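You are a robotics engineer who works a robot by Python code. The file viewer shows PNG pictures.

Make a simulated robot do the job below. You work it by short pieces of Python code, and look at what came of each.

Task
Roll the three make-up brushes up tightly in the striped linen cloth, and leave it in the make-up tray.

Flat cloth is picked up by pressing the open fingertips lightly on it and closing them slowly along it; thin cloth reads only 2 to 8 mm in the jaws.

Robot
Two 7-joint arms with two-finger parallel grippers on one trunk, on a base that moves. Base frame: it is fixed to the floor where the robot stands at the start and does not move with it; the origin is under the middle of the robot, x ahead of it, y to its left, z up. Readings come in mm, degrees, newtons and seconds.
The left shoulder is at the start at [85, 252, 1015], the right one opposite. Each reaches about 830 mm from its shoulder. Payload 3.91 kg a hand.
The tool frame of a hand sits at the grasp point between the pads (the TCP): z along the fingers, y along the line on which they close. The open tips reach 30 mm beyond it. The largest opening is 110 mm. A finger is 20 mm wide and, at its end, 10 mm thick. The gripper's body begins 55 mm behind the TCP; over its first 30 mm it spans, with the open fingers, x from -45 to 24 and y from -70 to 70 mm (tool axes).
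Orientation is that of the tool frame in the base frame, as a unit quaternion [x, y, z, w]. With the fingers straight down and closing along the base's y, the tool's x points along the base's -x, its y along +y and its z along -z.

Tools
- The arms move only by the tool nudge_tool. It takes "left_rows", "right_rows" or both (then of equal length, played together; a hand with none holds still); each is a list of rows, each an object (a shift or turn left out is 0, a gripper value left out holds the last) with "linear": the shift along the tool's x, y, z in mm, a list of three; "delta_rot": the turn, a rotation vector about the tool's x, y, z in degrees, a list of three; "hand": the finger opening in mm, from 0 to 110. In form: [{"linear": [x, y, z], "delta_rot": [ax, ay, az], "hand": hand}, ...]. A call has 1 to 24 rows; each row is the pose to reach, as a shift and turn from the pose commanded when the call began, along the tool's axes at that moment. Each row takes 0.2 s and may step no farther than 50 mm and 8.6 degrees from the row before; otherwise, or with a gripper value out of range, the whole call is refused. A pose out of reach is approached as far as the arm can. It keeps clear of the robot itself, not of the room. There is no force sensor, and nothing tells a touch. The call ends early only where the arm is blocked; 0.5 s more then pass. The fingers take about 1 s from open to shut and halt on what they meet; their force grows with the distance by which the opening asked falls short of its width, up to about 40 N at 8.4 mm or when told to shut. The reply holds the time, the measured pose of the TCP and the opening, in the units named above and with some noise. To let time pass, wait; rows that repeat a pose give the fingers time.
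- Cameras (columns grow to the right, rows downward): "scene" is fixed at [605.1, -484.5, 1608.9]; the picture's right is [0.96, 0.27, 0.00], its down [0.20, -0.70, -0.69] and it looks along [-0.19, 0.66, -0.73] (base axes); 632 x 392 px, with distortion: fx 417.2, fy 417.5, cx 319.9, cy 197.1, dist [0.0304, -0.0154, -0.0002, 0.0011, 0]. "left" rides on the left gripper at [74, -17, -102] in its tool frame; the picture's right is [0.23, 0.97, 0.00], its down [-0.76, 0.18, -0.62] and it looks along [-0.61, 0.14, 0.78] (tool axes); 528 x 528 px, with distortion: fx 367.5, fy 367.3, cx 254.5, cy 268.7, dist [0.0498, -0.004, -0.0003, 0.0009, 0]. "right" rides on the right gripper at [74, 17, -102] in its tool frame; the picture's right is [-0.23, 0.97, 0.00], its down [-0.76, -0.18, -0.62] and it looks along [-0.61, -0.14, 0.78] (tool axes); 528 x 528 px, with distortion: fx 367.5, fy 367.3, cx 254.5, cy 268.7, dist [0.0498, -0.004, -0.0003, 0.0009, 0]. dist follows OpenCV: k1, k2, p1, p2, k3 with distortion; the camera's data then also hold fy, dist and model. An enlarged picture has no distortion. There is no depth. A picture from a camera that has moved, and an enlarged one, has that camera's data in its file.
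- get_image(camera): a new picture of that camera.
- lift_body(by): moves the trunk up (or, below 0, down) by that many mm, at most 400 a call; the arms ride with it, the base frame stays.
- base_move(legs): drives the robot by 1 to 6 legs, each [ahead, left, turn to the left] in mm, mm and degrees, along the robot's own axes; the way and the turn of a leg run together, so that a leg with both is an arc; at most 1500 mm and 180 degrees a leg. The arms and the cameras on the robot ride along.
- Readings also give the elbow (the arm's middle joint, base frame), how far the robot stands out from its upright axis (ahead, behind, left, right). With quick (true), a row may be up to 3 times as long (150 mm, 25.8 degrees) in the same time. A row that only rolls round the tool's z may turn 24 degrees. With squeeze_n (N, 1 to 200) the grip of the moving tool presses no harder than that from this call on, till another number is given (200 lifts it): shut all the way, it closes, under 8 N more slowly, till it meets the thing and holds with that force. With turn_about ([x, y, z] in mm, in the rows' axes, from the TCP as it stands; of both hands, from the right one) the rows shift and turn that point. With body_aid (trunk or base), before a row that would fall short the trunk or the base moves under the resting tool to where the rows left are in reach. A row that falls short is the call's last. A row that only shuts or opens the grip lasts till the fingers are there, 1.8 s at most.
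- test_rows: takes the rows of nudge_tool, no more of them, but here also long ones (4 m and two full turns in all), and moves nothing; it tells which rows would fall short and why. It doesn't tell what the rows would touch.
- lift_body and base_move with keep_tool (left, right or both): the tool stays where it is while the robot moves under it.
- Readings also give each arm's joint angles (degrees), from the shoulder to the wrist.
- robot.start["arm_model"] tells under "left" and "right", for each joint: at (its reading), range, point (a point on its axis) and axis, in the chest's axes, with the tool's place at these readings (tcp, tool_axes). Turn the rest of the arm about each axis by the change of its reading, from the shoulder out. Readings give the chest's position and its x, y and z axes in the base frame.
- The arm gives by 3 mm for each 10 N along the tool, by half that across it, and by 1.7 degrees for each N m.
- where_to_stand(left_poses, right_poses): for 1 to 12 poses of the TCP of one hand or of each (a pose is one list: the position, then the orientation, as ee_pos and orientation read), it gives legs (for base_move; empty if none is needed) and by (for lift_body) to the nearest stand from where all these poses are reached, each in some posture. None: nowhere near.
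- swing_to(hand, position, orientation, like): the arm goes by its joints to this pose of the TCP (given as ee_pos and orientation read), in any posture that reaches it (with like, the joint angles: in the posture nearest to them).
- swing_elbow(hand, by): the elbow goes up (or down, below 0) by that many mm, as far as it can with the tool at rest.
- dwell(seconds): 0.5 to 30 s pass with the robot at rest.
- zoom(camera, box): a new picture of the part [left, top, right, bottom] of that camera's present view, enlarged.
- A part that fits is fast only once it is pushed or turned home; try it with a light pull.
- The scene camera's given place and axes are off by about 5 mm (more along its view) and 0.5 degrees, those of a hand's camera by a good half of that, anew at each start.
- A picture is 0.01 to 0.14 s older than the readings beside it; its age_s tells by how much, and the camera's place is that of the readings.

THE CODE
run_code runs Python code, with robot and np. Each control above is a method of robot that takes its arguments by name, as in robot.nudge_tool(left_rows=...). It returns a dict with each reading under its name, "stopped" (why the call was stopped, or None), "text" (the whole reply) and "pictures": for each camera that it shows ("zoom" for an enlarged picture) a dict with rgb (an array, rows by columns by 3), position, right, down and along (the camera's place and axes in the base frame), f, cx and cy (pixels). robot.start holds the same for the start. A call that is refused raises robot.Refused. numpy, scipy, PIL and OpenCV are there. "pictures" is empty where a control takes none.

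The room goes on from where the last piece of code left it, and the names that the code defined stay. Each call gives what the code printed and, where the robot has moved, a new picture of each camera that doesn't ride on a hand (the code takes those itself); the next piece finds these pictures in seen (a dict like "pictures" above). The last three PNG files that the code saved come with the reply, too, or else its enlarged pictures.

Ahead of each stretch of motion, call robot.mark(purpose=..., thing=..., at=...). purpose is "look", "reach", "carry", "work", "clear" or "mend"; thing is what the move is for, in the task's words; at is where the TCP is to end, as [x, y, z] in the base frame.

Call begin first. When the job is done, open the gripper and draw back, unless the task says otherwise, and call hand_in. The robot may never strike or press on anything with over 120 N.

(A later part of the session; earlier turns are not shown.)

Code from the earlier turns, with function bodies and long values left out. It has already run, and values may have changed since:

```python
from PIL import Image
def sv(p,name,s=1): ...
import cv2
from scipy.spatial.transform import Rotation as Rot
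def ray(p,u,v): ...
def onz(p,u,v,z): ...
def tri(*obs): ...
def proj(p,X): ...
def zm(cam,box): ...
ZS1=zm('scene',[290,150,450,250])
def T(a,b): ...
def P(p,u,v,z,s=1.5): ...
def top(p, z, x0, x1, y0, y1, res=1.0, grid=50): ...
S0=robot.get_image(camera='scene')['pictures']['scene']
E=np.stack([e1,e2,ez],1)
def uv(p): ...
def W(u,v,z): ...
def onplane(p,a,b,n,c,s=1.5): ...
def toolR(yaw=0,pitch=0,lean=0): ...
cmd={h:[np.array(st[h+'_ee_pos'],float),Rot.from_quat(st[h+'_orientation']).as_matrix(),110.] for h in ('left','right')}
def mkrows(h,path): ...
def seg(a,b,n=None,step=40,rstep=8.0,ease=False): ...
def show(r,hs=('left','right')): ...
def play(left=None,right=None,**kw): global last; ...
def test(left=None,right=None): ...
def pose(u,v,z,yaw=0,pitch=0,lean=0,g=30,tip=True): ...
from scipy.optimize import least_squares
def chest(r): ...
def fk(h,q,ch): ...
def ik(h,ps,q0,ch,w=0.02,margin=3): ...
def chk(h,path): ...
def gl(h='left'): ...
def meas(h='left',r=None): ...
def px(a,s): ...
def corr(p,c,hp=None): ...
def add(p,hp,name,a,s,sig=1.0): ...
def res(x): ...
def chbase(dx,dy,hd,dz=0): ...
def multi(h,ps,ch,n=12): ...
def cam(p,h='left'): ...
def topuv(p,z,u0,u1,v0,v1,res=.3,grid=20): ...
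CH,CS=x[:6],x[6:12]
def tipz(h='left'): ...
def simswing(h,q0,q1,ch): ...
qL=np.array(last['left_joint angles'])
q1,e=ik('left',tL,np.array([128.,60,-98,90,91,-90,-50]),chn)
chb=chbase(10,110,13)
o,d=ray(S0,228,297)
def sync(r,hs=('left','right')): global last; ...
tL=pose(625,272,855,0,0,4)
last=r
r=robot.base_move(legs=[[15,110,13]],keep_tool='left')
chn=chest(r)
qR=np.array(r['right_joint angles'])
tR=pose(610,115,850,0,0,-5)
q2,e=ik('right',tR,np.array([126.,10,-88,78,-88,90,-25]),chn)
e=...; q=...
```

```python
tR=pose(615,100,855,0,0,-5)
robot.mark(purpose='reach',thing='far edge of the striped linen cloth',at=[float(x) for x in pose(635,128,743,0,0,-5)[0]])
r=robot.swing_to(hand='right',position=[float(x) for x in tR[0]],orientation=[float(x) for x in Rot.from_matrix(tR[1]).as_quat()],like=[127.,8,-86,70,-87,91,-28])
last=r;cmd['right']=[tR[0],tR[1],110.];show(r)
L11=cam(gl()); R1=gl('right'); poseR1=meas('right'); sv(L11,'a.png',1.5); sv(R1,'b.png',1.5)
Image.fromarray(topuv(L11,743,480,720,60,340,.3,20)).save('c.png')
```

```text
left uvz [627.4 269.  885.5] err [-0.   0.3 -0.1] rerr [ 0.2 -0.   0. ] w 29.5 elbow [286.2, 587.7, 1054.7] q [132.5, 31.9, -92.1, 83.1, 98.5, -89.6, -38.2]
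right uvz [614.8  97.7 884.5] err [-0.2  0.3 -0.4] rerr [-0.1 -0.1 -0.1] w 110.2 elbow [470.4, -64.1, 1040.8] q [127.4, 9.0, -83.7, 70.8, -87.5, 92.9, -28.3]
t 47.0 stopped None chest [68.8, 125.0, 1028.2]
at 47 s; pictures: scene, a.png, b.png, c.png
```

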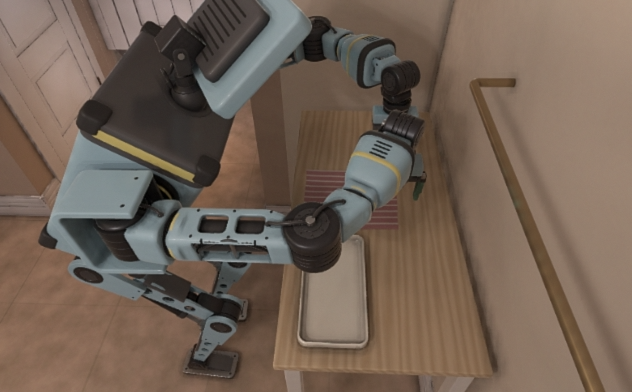

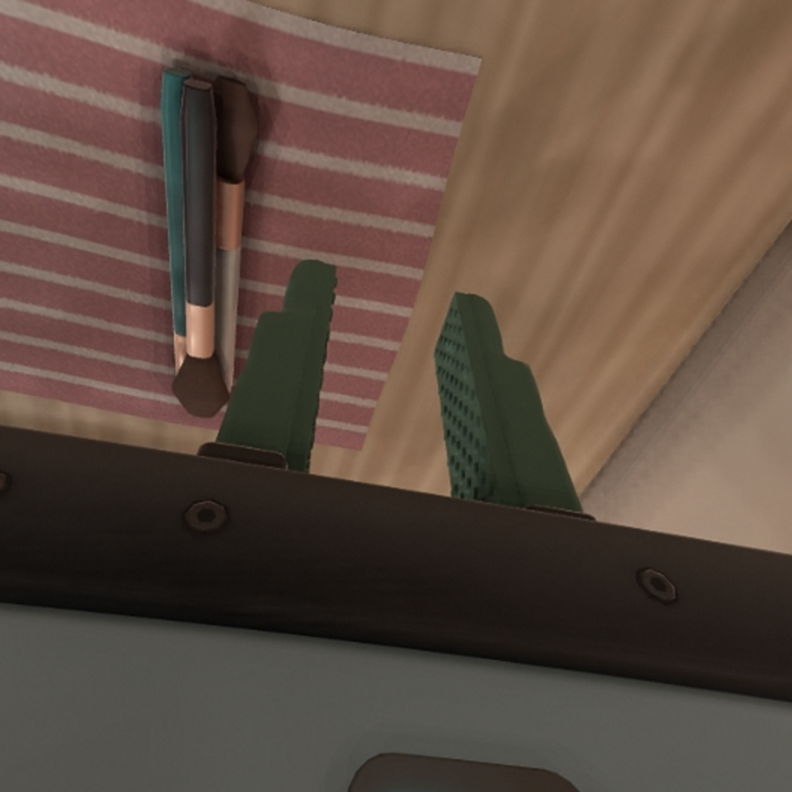

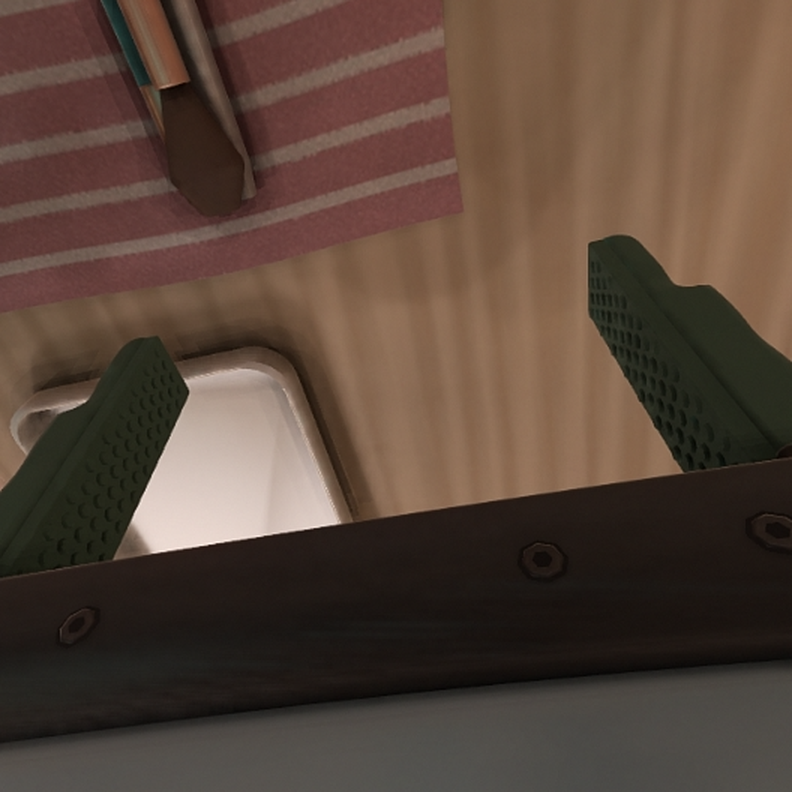

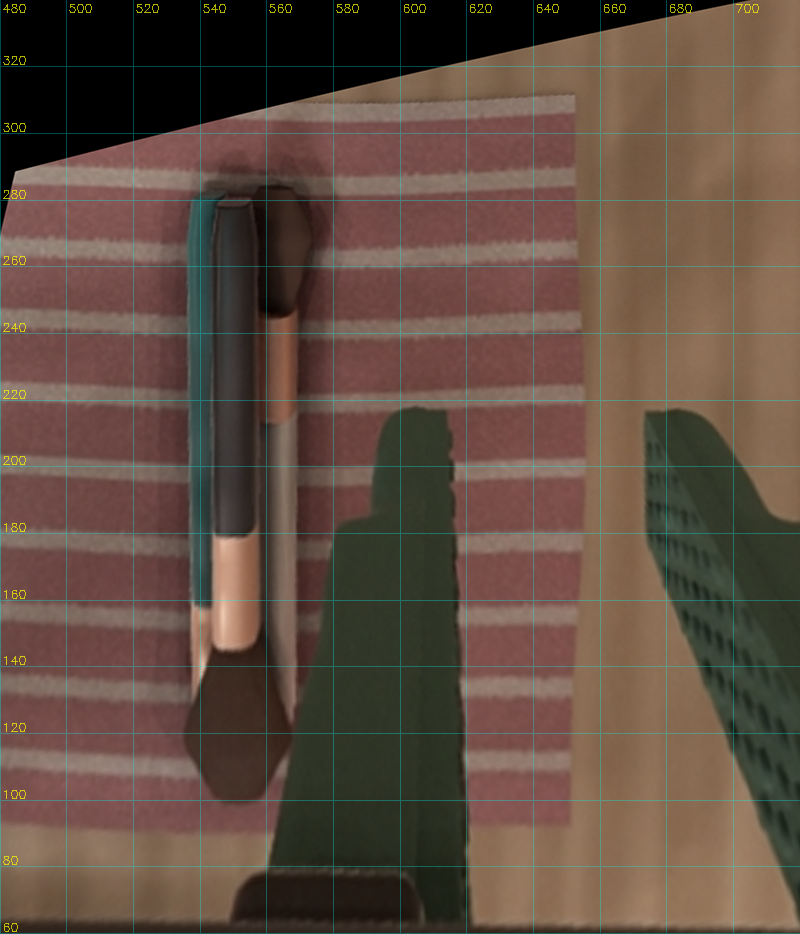

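```python
RT=[((158,337),(10,-56,30)),((188,392),(-10,-56,30)),((588,242),(10,56,30)),((589,315),(-10,56,30))]
RP=[((463,211),(651,92.5,743.5)),((455,165),(651.3,111.8,743.5)),((449,103),(652,133.8,743.5)),((444,34),(653.5,155.8,743.5))]
def rr(c):
    p=corr(R1,c,poseR1);r=[]
    for a,t in RT: r+=list((proj(p,poseR1[0]+poseR1[1]@np.array(t))[0]-px(a,1.5))/1.5)
    for a,X in RP: r+=list((proj(p,W(*X))[0]-px(a,1.5))/2)
    return np.r_[r,c[:3]/3,c[3:]/.3]
s_=least_squares(rr,np.zeros(6));CR=s_.x;print(CR.round(2).tolist(),s_.fun.round(1))
def cam(p,h='left'): return corr(p,CH if h=='left' else CR,meas(h))
VL,VR=277,125
def both(lst): 
    return dict(left=[pose(u,VL,z,0,pt,0,g) for u,z,pt,g in lst],right=[pose(u-1.5,VR,z,0,pt,0,g) for u,z,pt,g in lst])
test(**both([(633,760,0,30),(633,741,0,30),(619,741,0,0),(600,775,-10,0),(570,790,-25,0),(545,780,-40,0),(538,768,-45,0),(525,790,-45,0)]))
```

```text
[-0.52, 2.23, 5.88, -0.38, 0.14, 0.0] [-0.4 -0.7  1.   0.7 -0.4  0.3 -1.  -0.1  0.2  0.2  0.8 -0.4  0.6 -0.1
  0.5 -0.3 -0.2  0.7  2.  -1.3  0.5  0. ]
every row is in reach
at 47 s; pictures: scene
```

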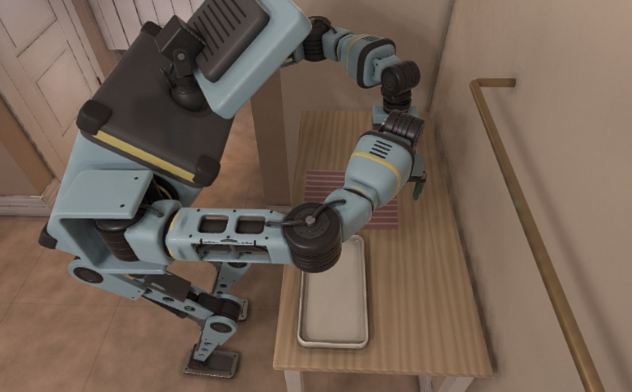

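```python
tl=pose(633,VL,749,g=30);tr=pose(631.5,VR,749,g=30)
pl=seg(cmd['left'],tl,n=8,ease=True);pr=seg(cmd['right'],tr,n=8,ease=True)
for i,p in enumerate(pr): p[2]=max(30,110-20*(i+1))
play(left=pl,right=pr);print(tipz(),tipz('right'))
Lp=cam(gl()); Rp=cam(gl('right'),'right'); sv(Lp,'a.png',1.5); sv(Rp,'b.png',1.5)
```

```text
left uvz [631.8 279.6 777.6] err [-1.2  2.6 -1.4] rerr [ 0.2  0.1 -0.1] w 29.5 elbow [293.8, 581.2, 1007.9] q [124.1, 30.5, -97.5, 81.1, 90.6, -82.4, -38.8]
right uvz [632.4 125.  778.9] err [ 0.9 -0.  -0.1] rerr [ 0.1  0.1 -0.1] w 30.6 elbow [458.1, -10.2, 987.6] q [119.6, -0.4, -90.3, 57.3, -94.1, 86.9, -32.8]
t 49.0 stopped None chest [69.0, 124.9, 1028.0]
[631.7 279.7 747.6] [632.4 125.  748.9]
at 49 s; pictures: scene, a.png, b.png
```

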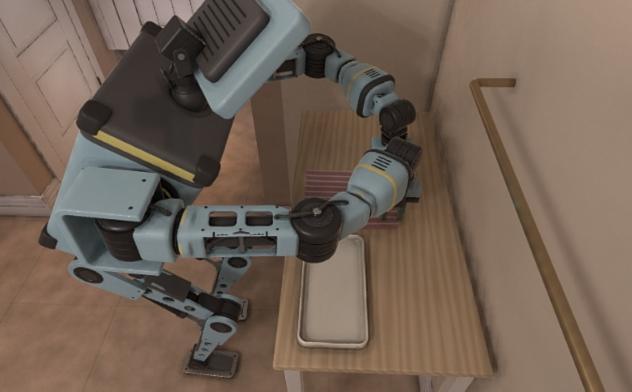

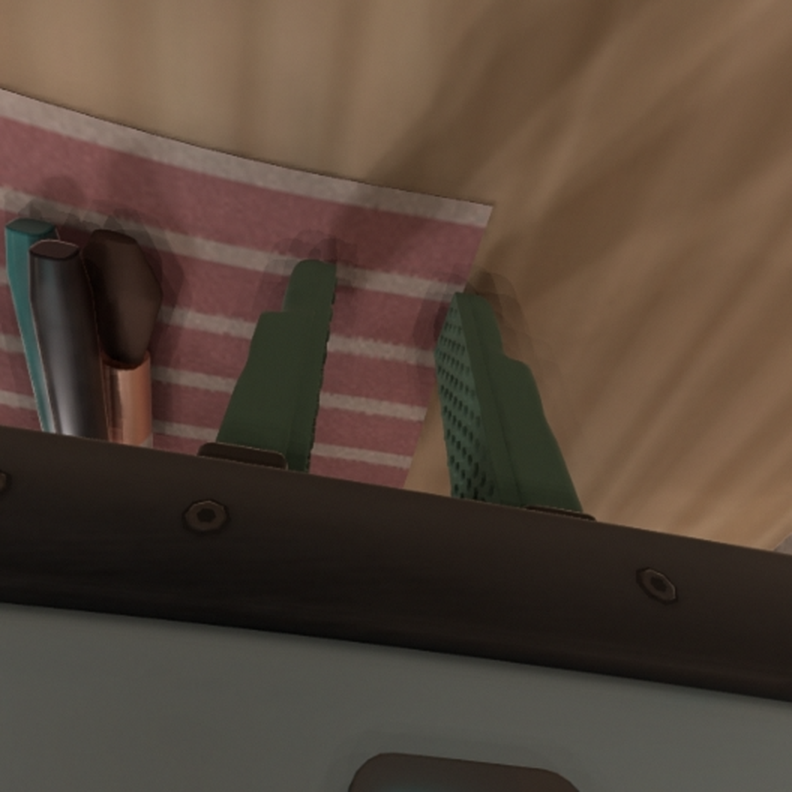

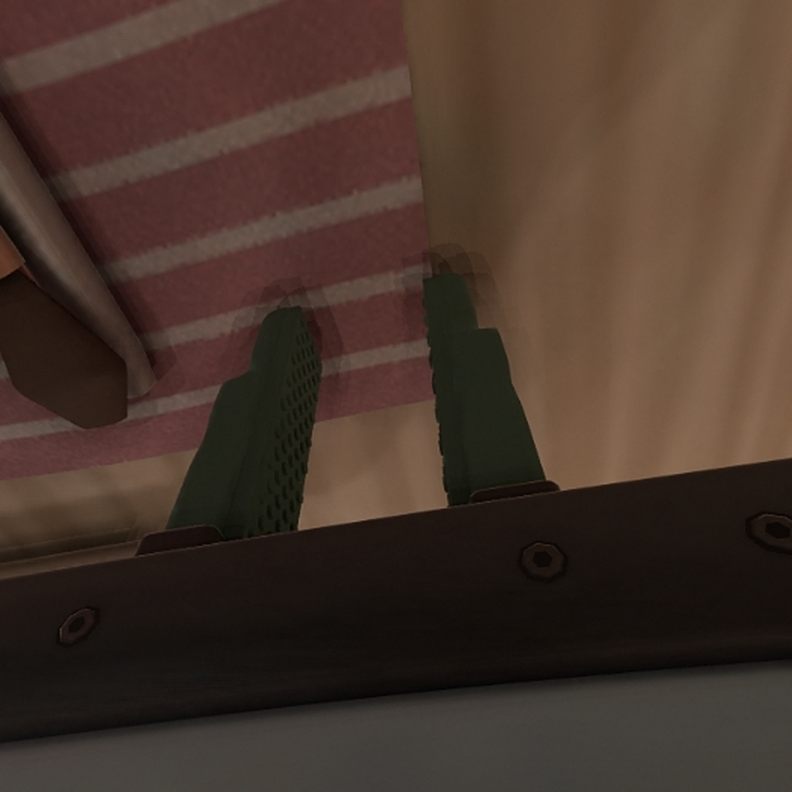

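```python
play(left=[pose(632,VL,744,g=30),pose(632,VL,741,g=30)],right=[pose(629,VR,744,g=30),pose(629,VR,741,g=30)]);print(tipz(),tipz('right'))
Lp=cam(gl()); Rp=cam(gl('right'),'right'); sv(Lp,'a.png',1.5); sv(Rp,'b.png',1.5)
```

```text
left uvz [630.7 278.8 770.4] err [-1.3  1.8 -0.6] rerr [ 0.2 -0.  -0.1] w 29.5 elbow [293.6, 583.4, 1004.2] q [123.4, 30.3, -97.6, 81.1, 90.1, -81.8, -38.6]
right uvz [630.8 124.6 771.1] err [ 1.8 -0.4  0.1] rerr [ 0.2 -0.  -0.1] w 30.6 elbow [455.4, -15.0, 983.5] q [119.0, -0.1, -90.7, 58.1, -94.5, 86.2, -32.1]
t 49.7 stopped None chest [68.6, 124.9, 1028.1]
[630.8 278.9 740.4] [630.8 124.7 741.1]
at 50 s; pictures: scene, a.png, b.png
```

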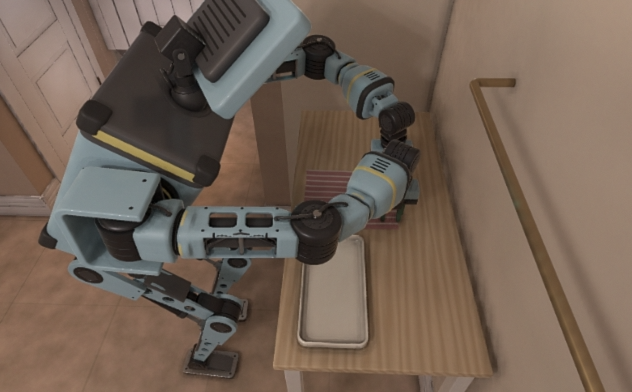

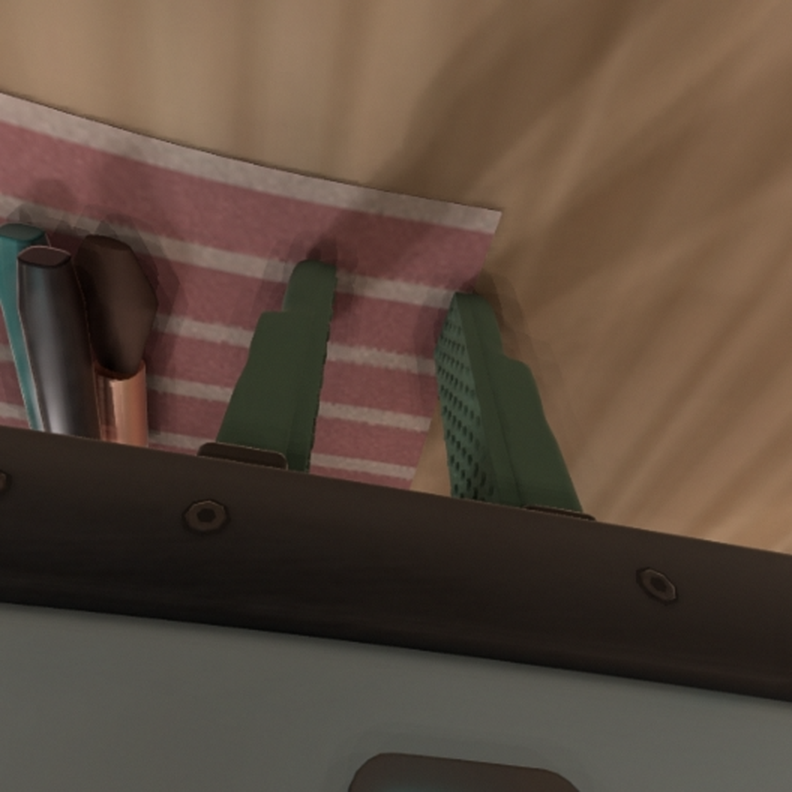

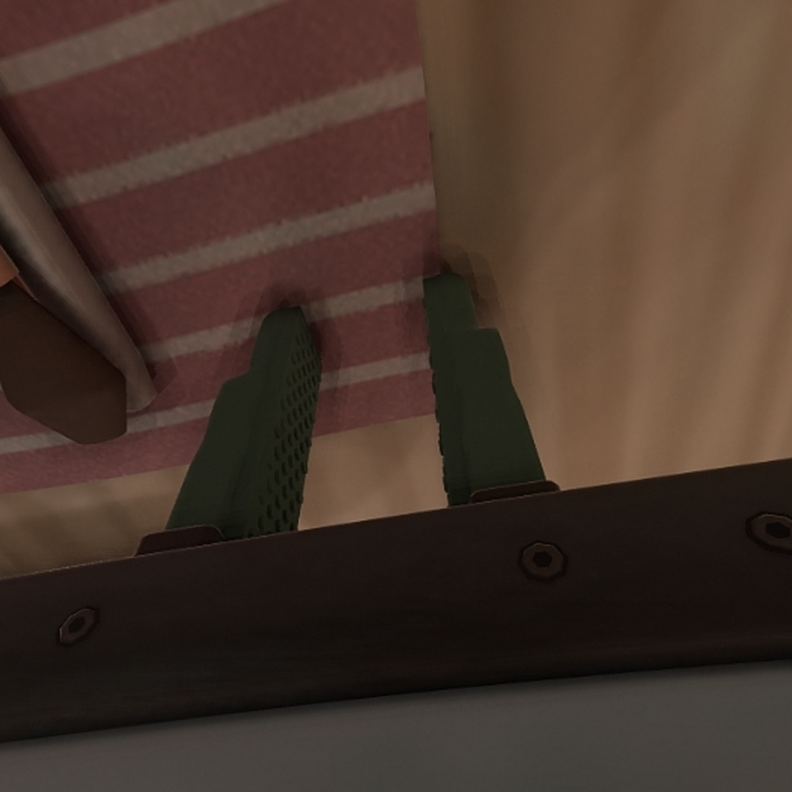

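```python
def stripes(p,z,u,v0,v1):
    vs=np.arange(v0,v1,.1);acc=0
    for du in (-2,-1,0,1,2):
        q=proj(p,np.stack([np.full(vs.size,u+du),vs,np.full(vs.size,z)],1)@E.T).astype(np.float32)
        acc=acc+cv2.remap(p['rgb'].astype(np.float32),q[:,0][None],q[:,1][None],cv2.INTER_LINEAR)[0]
    s=acc[:,1]/(acc[:,0]+1e-6); th=(np.percentile(s,95)+np.percentile(s,30))/2
    m=s>th;d=np.diff(m.astype(int));a=np.where(d==1)[0];b=np.where(d==-1)[0];out=[]
    for i in a:
        j=b[b>i]
        if len(j) and 25<j[0]-i<80: out.append((vs[i]+vs[j[0]])/2)
    return np.array(out)
Zs0=corr(ZS1,CS)
for nm,p,u,v0,v1 in [('scene',Zs0,632,95,300),('L11',L11,632,95,300),('Lp',Lp,632,185,300),('Rp',Rp,632,95,215),('R1',corr(R1,CR,poseR1),632,95,175)]:
    for z in (738,741,744):
        s=stripes(p,z,u,v0,v1);print(nm,z,s,round(float(np.mean(np.diff(s))),2))
```

```text
scene 738 [115.8 138.1 159.8 182.  204.  226.1 248.3 270.2 292.1] 22.03
scene 741 [113.4 135.5 157.2 179.3 201.2 223.2 245.4 267.2 289. ] 21.95
scene 744 [110.8 132.9 154.5 176.6 198.4 220.3 242.4 264.2 285.9] 21.88
L11 738 [106.9 129.4 151.3 173.8 196.1 218.4 240.8 262.8 284.8] 22.23
L11 741 [109.9 132.1 153.8 176.  198.  220.  242.1 263.9 285.6] 21.96
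L11 744 [112.9 134.8 156.2 178.2 199.9 221.7 243.4 264.9 286.4] 21.69
Lp 738 [216.4 238.8 261.  283. ] 22.2
Lp 741 [219.4 241.3 263.  284.5] 21.72
Lp 744 [222.3 243.7 265.  286. ] 21.22
Rp 738 [109.7 132.2 153.8 176.1] 22.15
Rp 741 [111.7 133.7 154.7 176.7] 21.65
Rp 744 [113.7 135.2 155.8 177.1] 21.13
R1 738 [110.4 132.6 154.4] 22.0
R1 741 [110.9 133.  154.5] 21.77
R1 744 [111.6 133.3 154.5] 21.47
at 50 s; pictures: none, as the robot has not moved
```

```python
play(left=[pose(632,VL,737.5,g=30)],right=[pose(629,VR,737.3,g=30)]);print(tipz(),tipz('right'))
Lp=cam(gl()); Rp=cam(gl('right'),'right'); sv(Lp,'a.png',1.5); sv(Rp,'b.png',1.5)
for nm,p,u,v0,v1 in [('Lp',Lp,632,185,300),('Rp',Rp,632,95,215)]:
    s=stripes(p,739,u,v0,v1);print(nm,s,round(float(np.mean(np.diff(s))),2))
```

```text
left uvz [630.6 278.9 770.2] err [-1.4  1.9  2.7] rerr [-0.  -0.2 -0.1] w 29.5 elbow [290.5, 578.4, 1004.6] q [123.3, 30.4, -97.6, 81.1, 89.9, -81.6, -38.6]
right uvz [630.8 124.6 770.8] err [ 1.8 -0.4  3.5] rerr [ 0.3 -0.2 -0.1] w 30.4 elbow [455.4, -15.0, 983.5] q [118.9, -0.1, -90.7, 58.1, -94.7, 86.1, -32.2]
t 50.1 stopped None chest [68.3, 125.3, 1029.2]
[630.7 278.9 740.2] [630.9 124.8 740.8]
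Lp [217.2 239.5 261.7 283.7] 22.18
Rp [110.2 132.5 153.8 176. ] 21.93
at 50 s; pictures: scene, a.png, b.png
```

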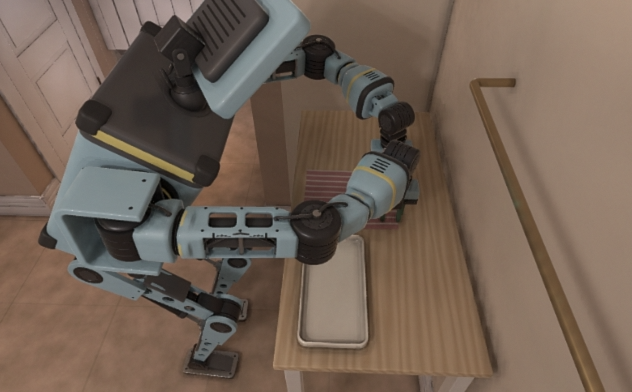

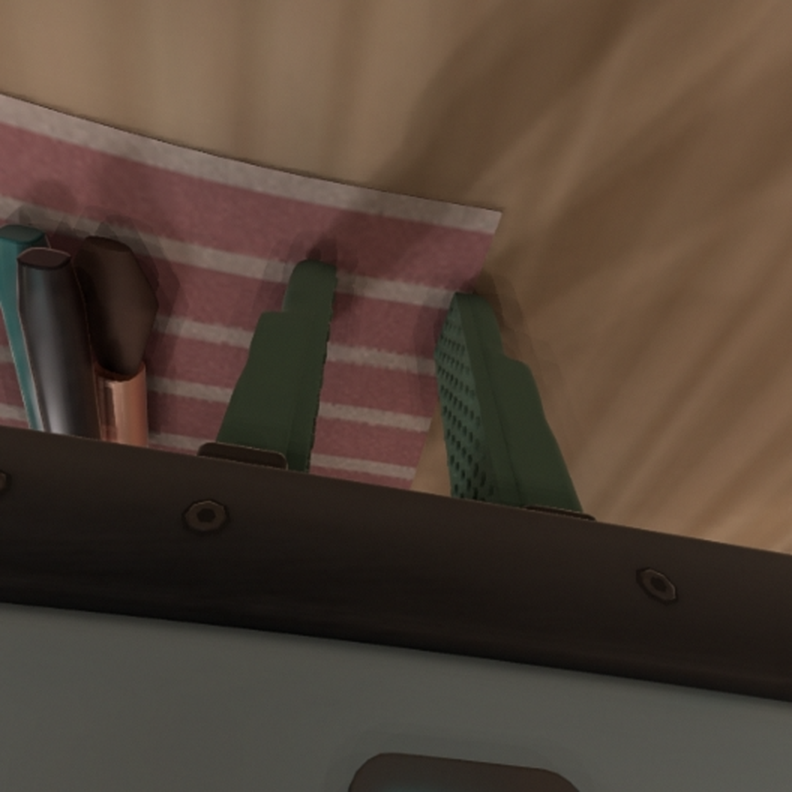

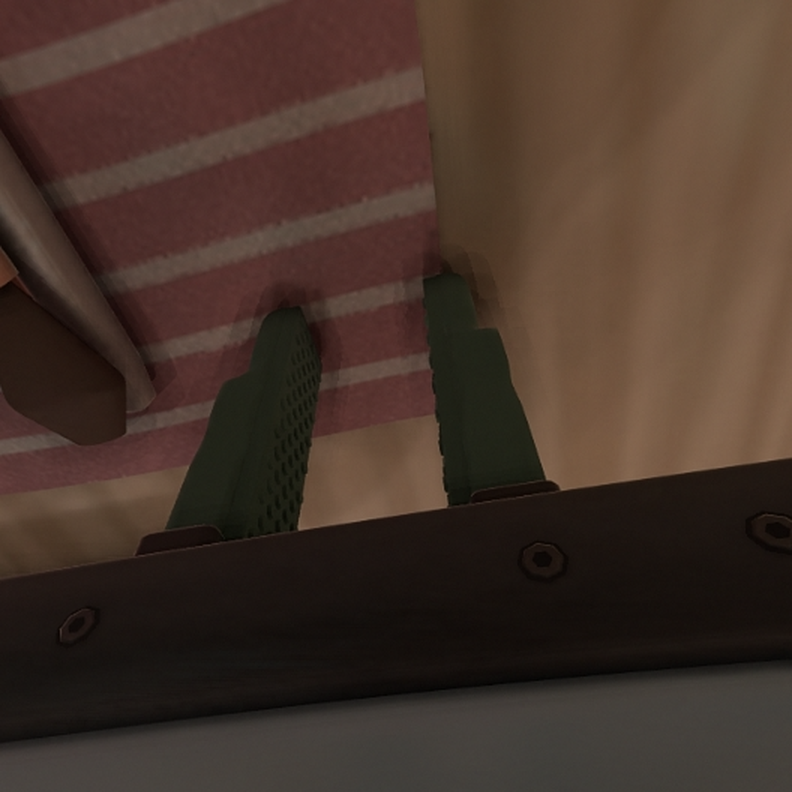

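```python
gs=[26,22,18,14,10,6,0]
pl=[pose(631.5-(30-max(g,3))/2,VL+1,738.6,g=g) for g in gs]; pr=[pose(630-(30-max(g,3))/2,VR,739.0,g=g) for g in gs]
pl+= [pl[-1]];pr+=[pr[-1]]
robot.mark(purpose='work',thing='striped linen cloth (pinch its far edge)',at=[float(x) for x in pl[-1][0]])
play(left=pl,right=pr,squeeze_n=25);print(tipz(),tipz('right'))
def look(s=1.5):
    global Lp,Rp
    Lp=cam(gl()); Rp=cam(gl('right'),'right'); sv(Lp,'a.png',s); sv(Rp,'b.png',s)
look()
```

```text
left uvz [616.  279.8 770.4] err [-2.   1.8  1.8] rerr [-0.2 -0.3 -0.2] w 5.6 elbow [286.0, 590.2, 1004.9] q [123.3, 32.4, -97.4, 85.5, 89.3, -81.5, -36.4]
right uvz [615.3 125.2 770.9] err [-1.2  0.2  1.9] rerr [ 0.1 -0.2  0.2] w 5.6 elbow [458.1, -25.7, 982.7] q [118.9, 1.7, -90.8, 63.3, -94.9, 86.3, -29.1]
t 52.3 stopped None chest [69.6, 124.8, 1028.5]
[616.1 279.7 740.4] [615.4 125.3 740.9]
at 52 s; pictures: scene, a.png, b.png
```

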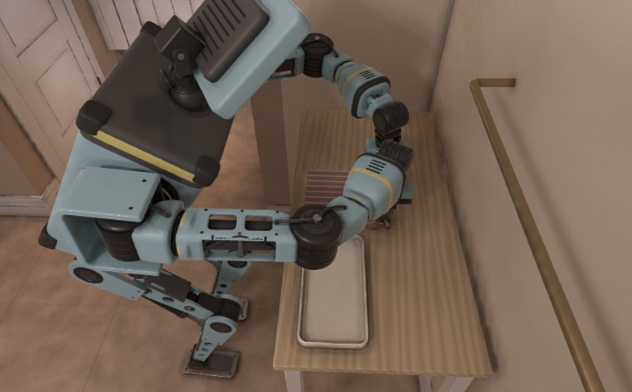

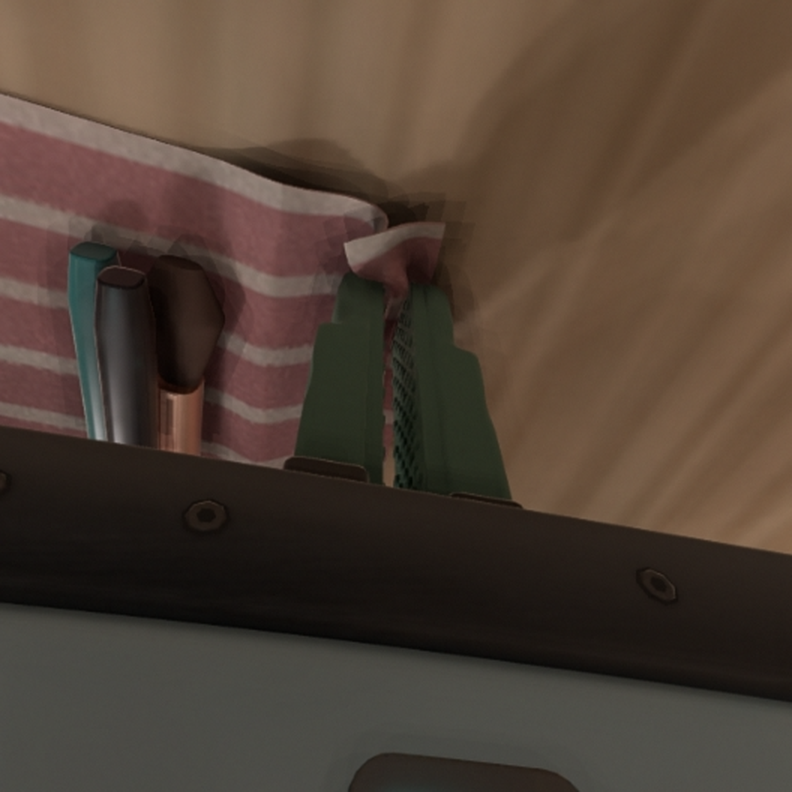

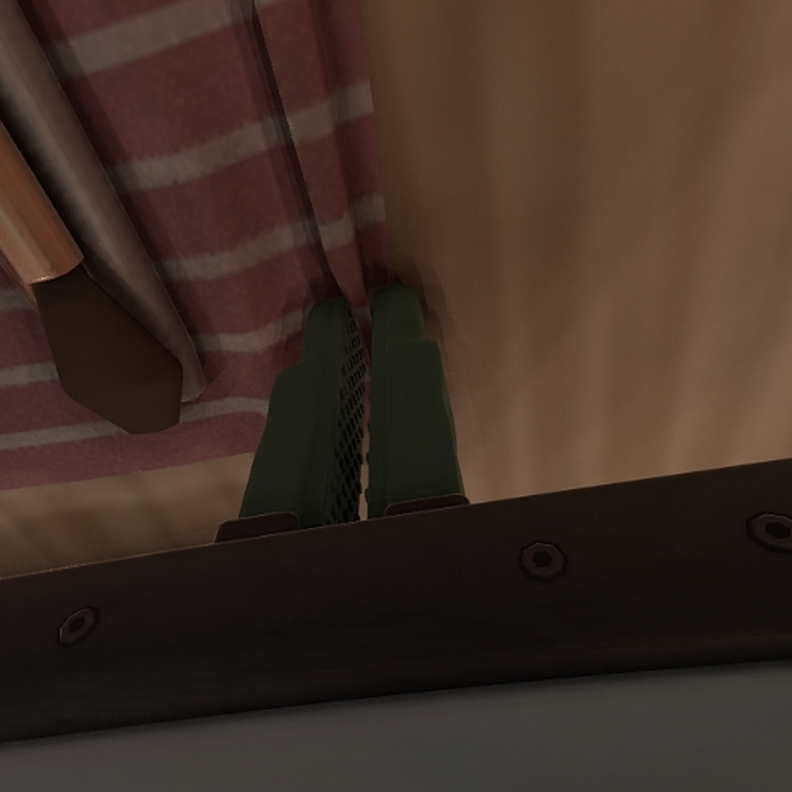

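```python
a=cam(zm('left',[130,90,330,290]));b=cam(zm('right',[100,60,340,300]),'right');c=corr(zm('scene',[345,195,415,240]),CS)
sv(a,'a.png',1.6);sv(b,'b.png',1.6);sv(c,'c.png',1.5)
```

```text
at 52 s; pictures: a.png, b.png, c.png
```

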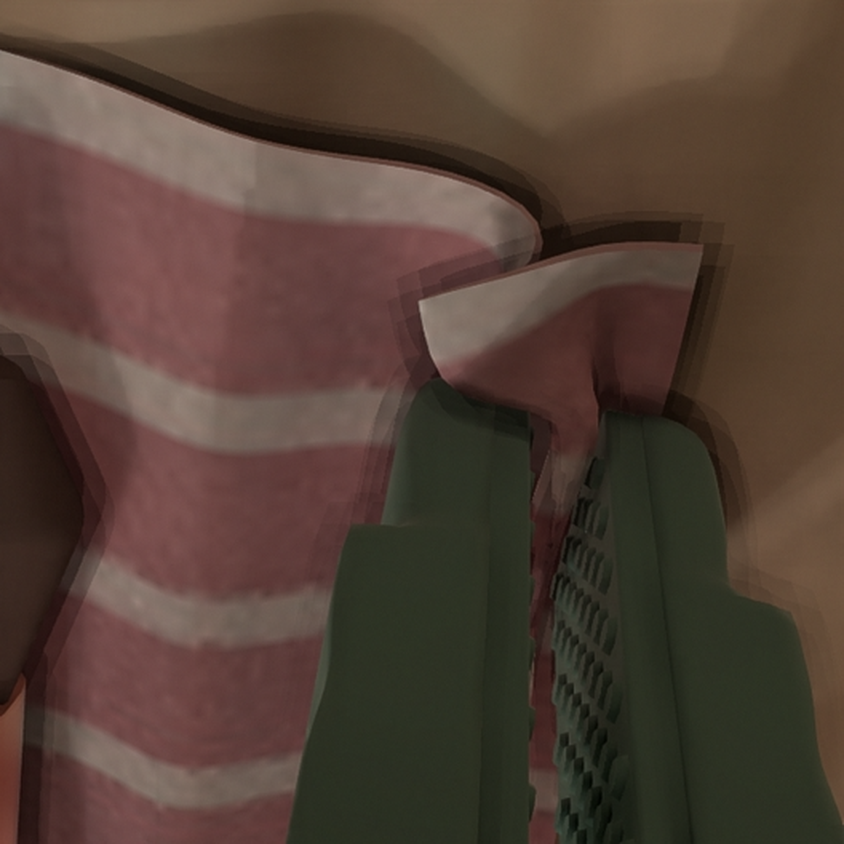

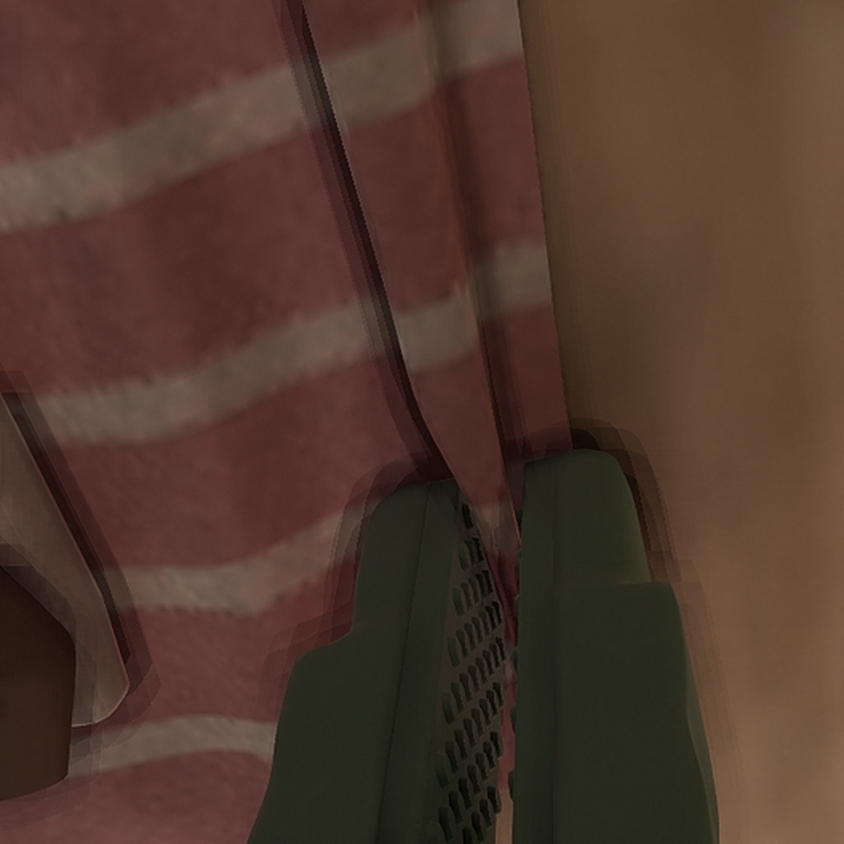

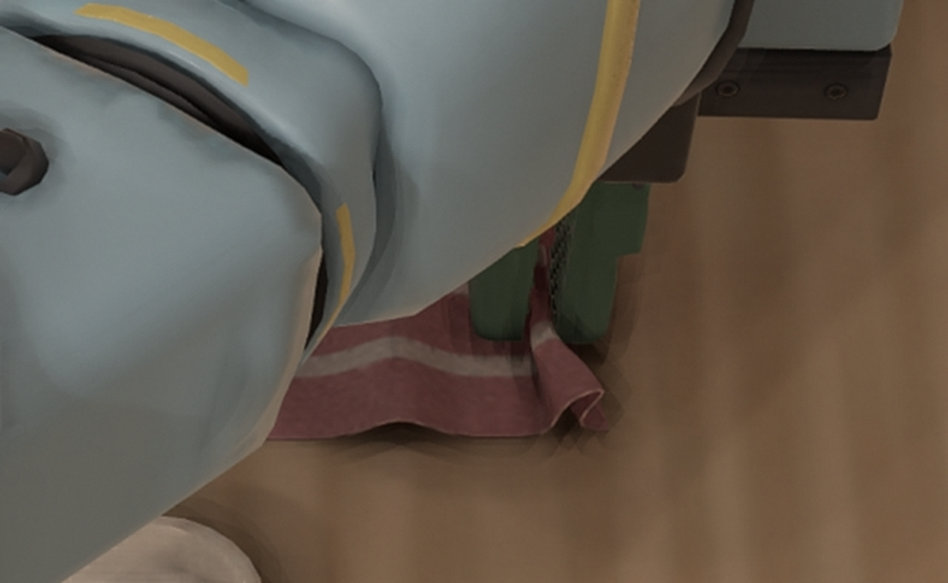

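```python
VL,VR=278,125
def two(lst,dr=(0,0)):
    return dict(left=[pose(u,VL,z,0,pt,0,g) for u,z,pt,g in lst],right=[pose(u+dr[0],VR,z+dr[1],0,pt,0,g) for u,z,pt,g in lst])
arc=[(616,744,0,0),(613,754,-2,0),(607,766,-6,0),(598,776,-12,0),(586,783,-18,0),(574,785,-25,0),(562,784,-32,0)]
robot.mark(purpose='work',thing='striped linen cloth (fold its edge over the brushes)',at=[float(x) for x in pose(544,VL,770,0,-48)[0]])
play(**two(arc));print(tipz(),tipz('right'));look()
```

```text
left uvz [546.5 279.9 807.7] err [ 0.4  1.9 -1.7] rerr [ 0.2 -0.1  0. ] w 2.1 elbow [228.8, 645.5, 1018.7] q [126.7, 45.9, -101.8, 126.6, 52.4, -78.0, -2.4]
right uvz [546.7 126.8 810.2] err [0.6 1.8 0.8] rerr [-0.   0.2  0.1] w 5.5 elbow [472.4, -72.2, 1021.4] q [126.4, 10.1, -99.6, 105.8, -122.8, 84.5, 9.1]
t 54.7 stopped None chest [70.2, 125.0, 1029.3]
[562.5 280.  782.3] [562.6 126.8 784.7]
at 55 s; pictures: scene, a.png, b.png
```

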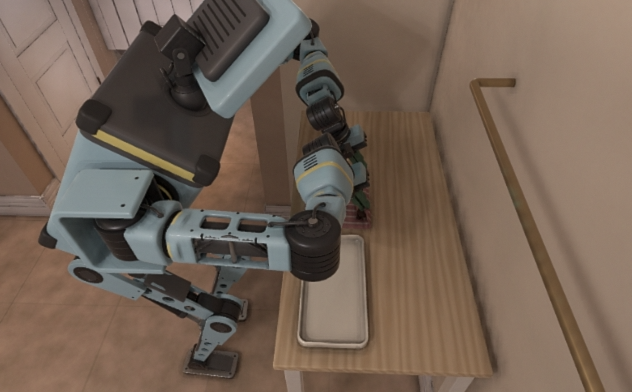

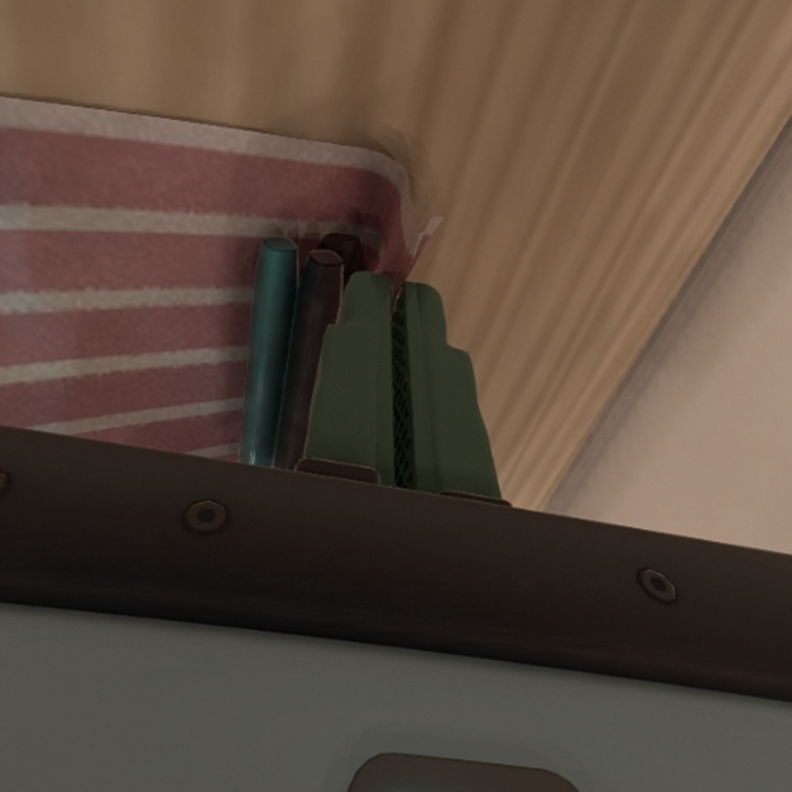

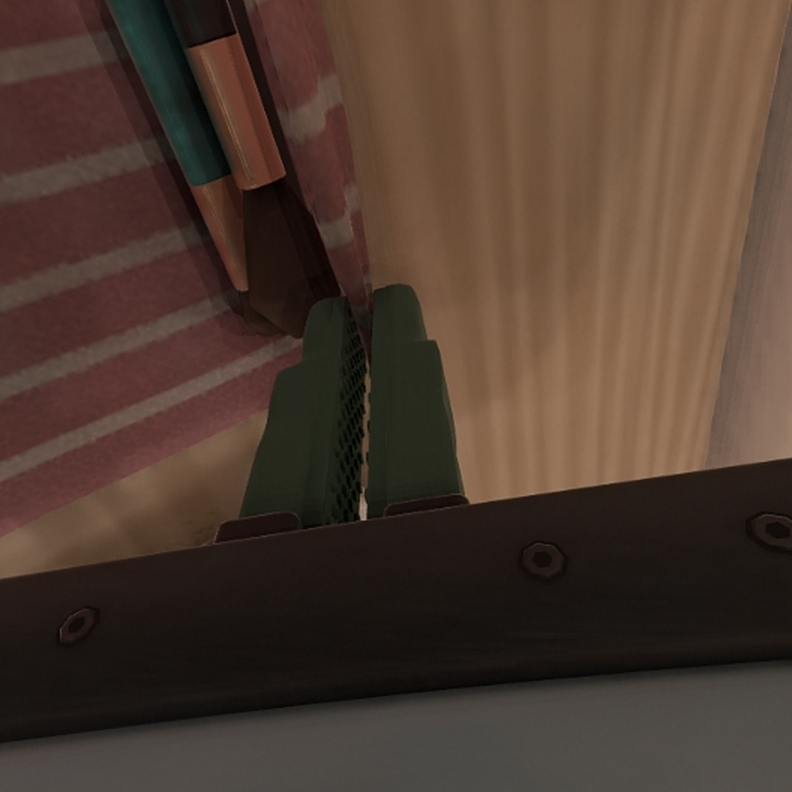

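```python
a=cam(zm('left',[160,70,330,240]));b=cam(zm('right',[100,0,340,240]),'right');c=corr(zm('scene',[335,165,405,240]),CS)
sv(a,'a.png',1.6);sv(b,'b.png',1.6);sv(c,'c.png',1.5)
```

```text
at 55 s; pictures: a.png, b.png, c.png
```

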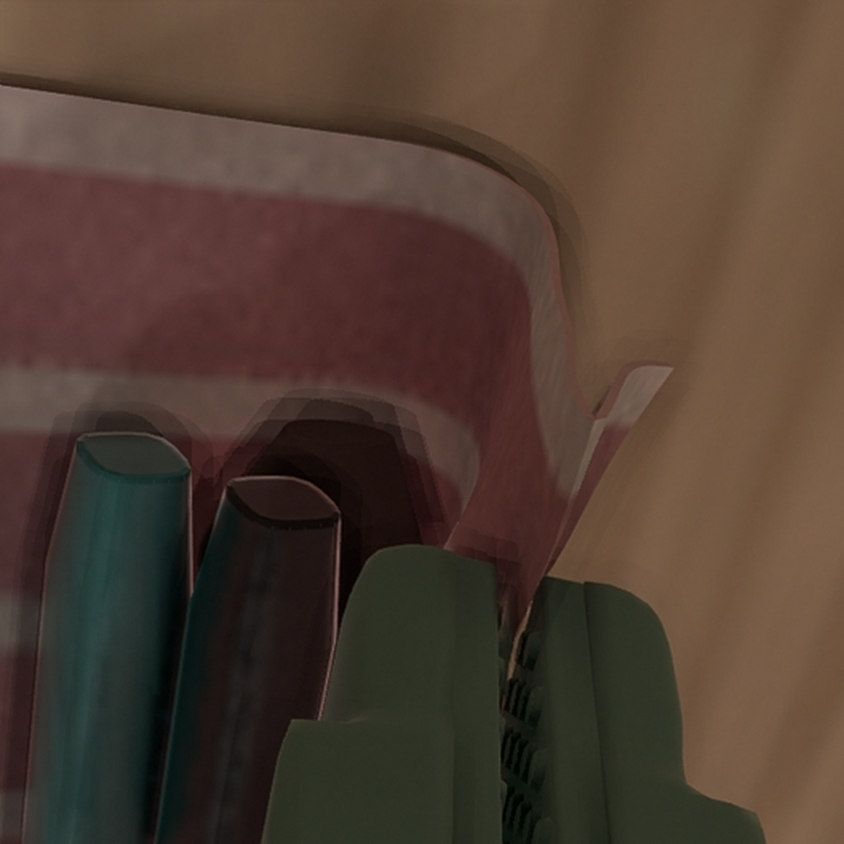

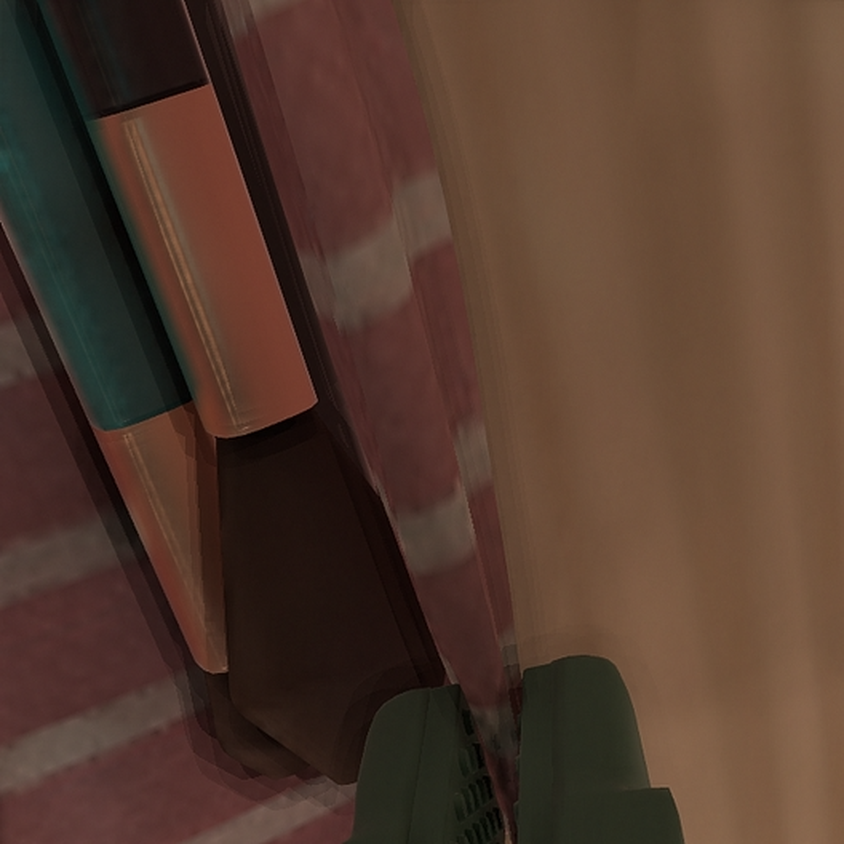

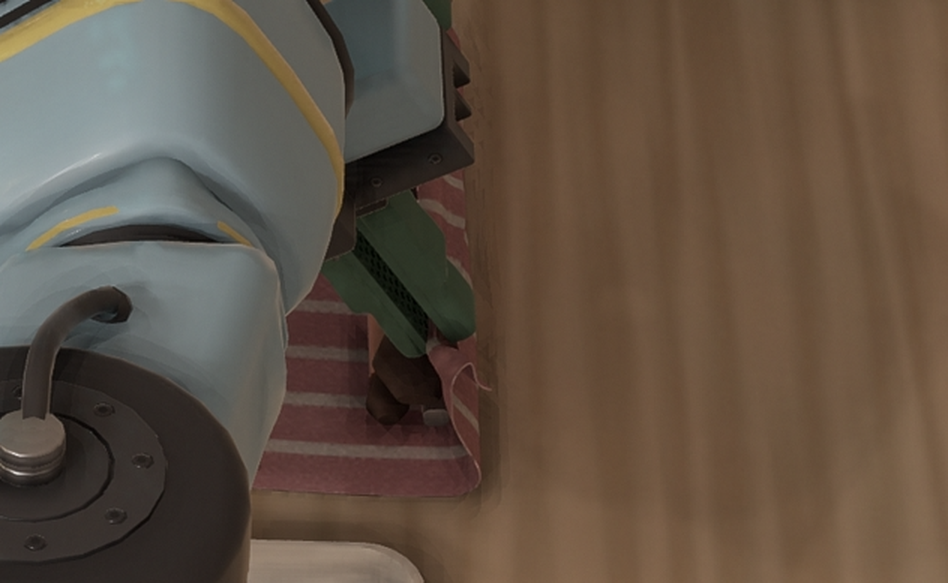

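```python
arc=[(552,780,-38,0),(543,773,-44,0),(537,766,-48,0)]
play(**two(arc));print(tipz(),tipz('right'));print(uv(last['left_elbow']))
a=cam(zm('left',[110,60,370,320]));b=cam(zm('right',[70,0,370,300]),'right');c=corr(zm('scene',[325,165,395,240]),CS)
sv(a,'a.png',1.6);sv(b,'b.png',1.6);sv(c,'c.png',1.5)
```

```text
left uvz [513.3 278.3 785.5] err [-1.4  0.3 -0.6] rerr [-0.1 -0.5 -0.3] w 2.1 elbow [221.4, 646.4, 985.7] q [119.7, 46.9, -109.2, 137.5, 21.9, -84.3, 11.9]
right uvz [515.9 126.1 787.3] err [1.2 1.1 1.2] rerr [ 0.3 -0.2  0.2] w 2.1 elbow [467.5, -53.1, 1007.5] q [124.3, 6.8, -108.9, 115.5, -143.6, 92.3, 25.5]
t 55.7 stopped None chest [70.0, 125.0, 1029.7]
[535.7 278.1 765.6] [538.3 126.3 767.3]
[364.2 578.1 985.7]
at 56 s; pictures: scene, a.png, b.png, c.png
```

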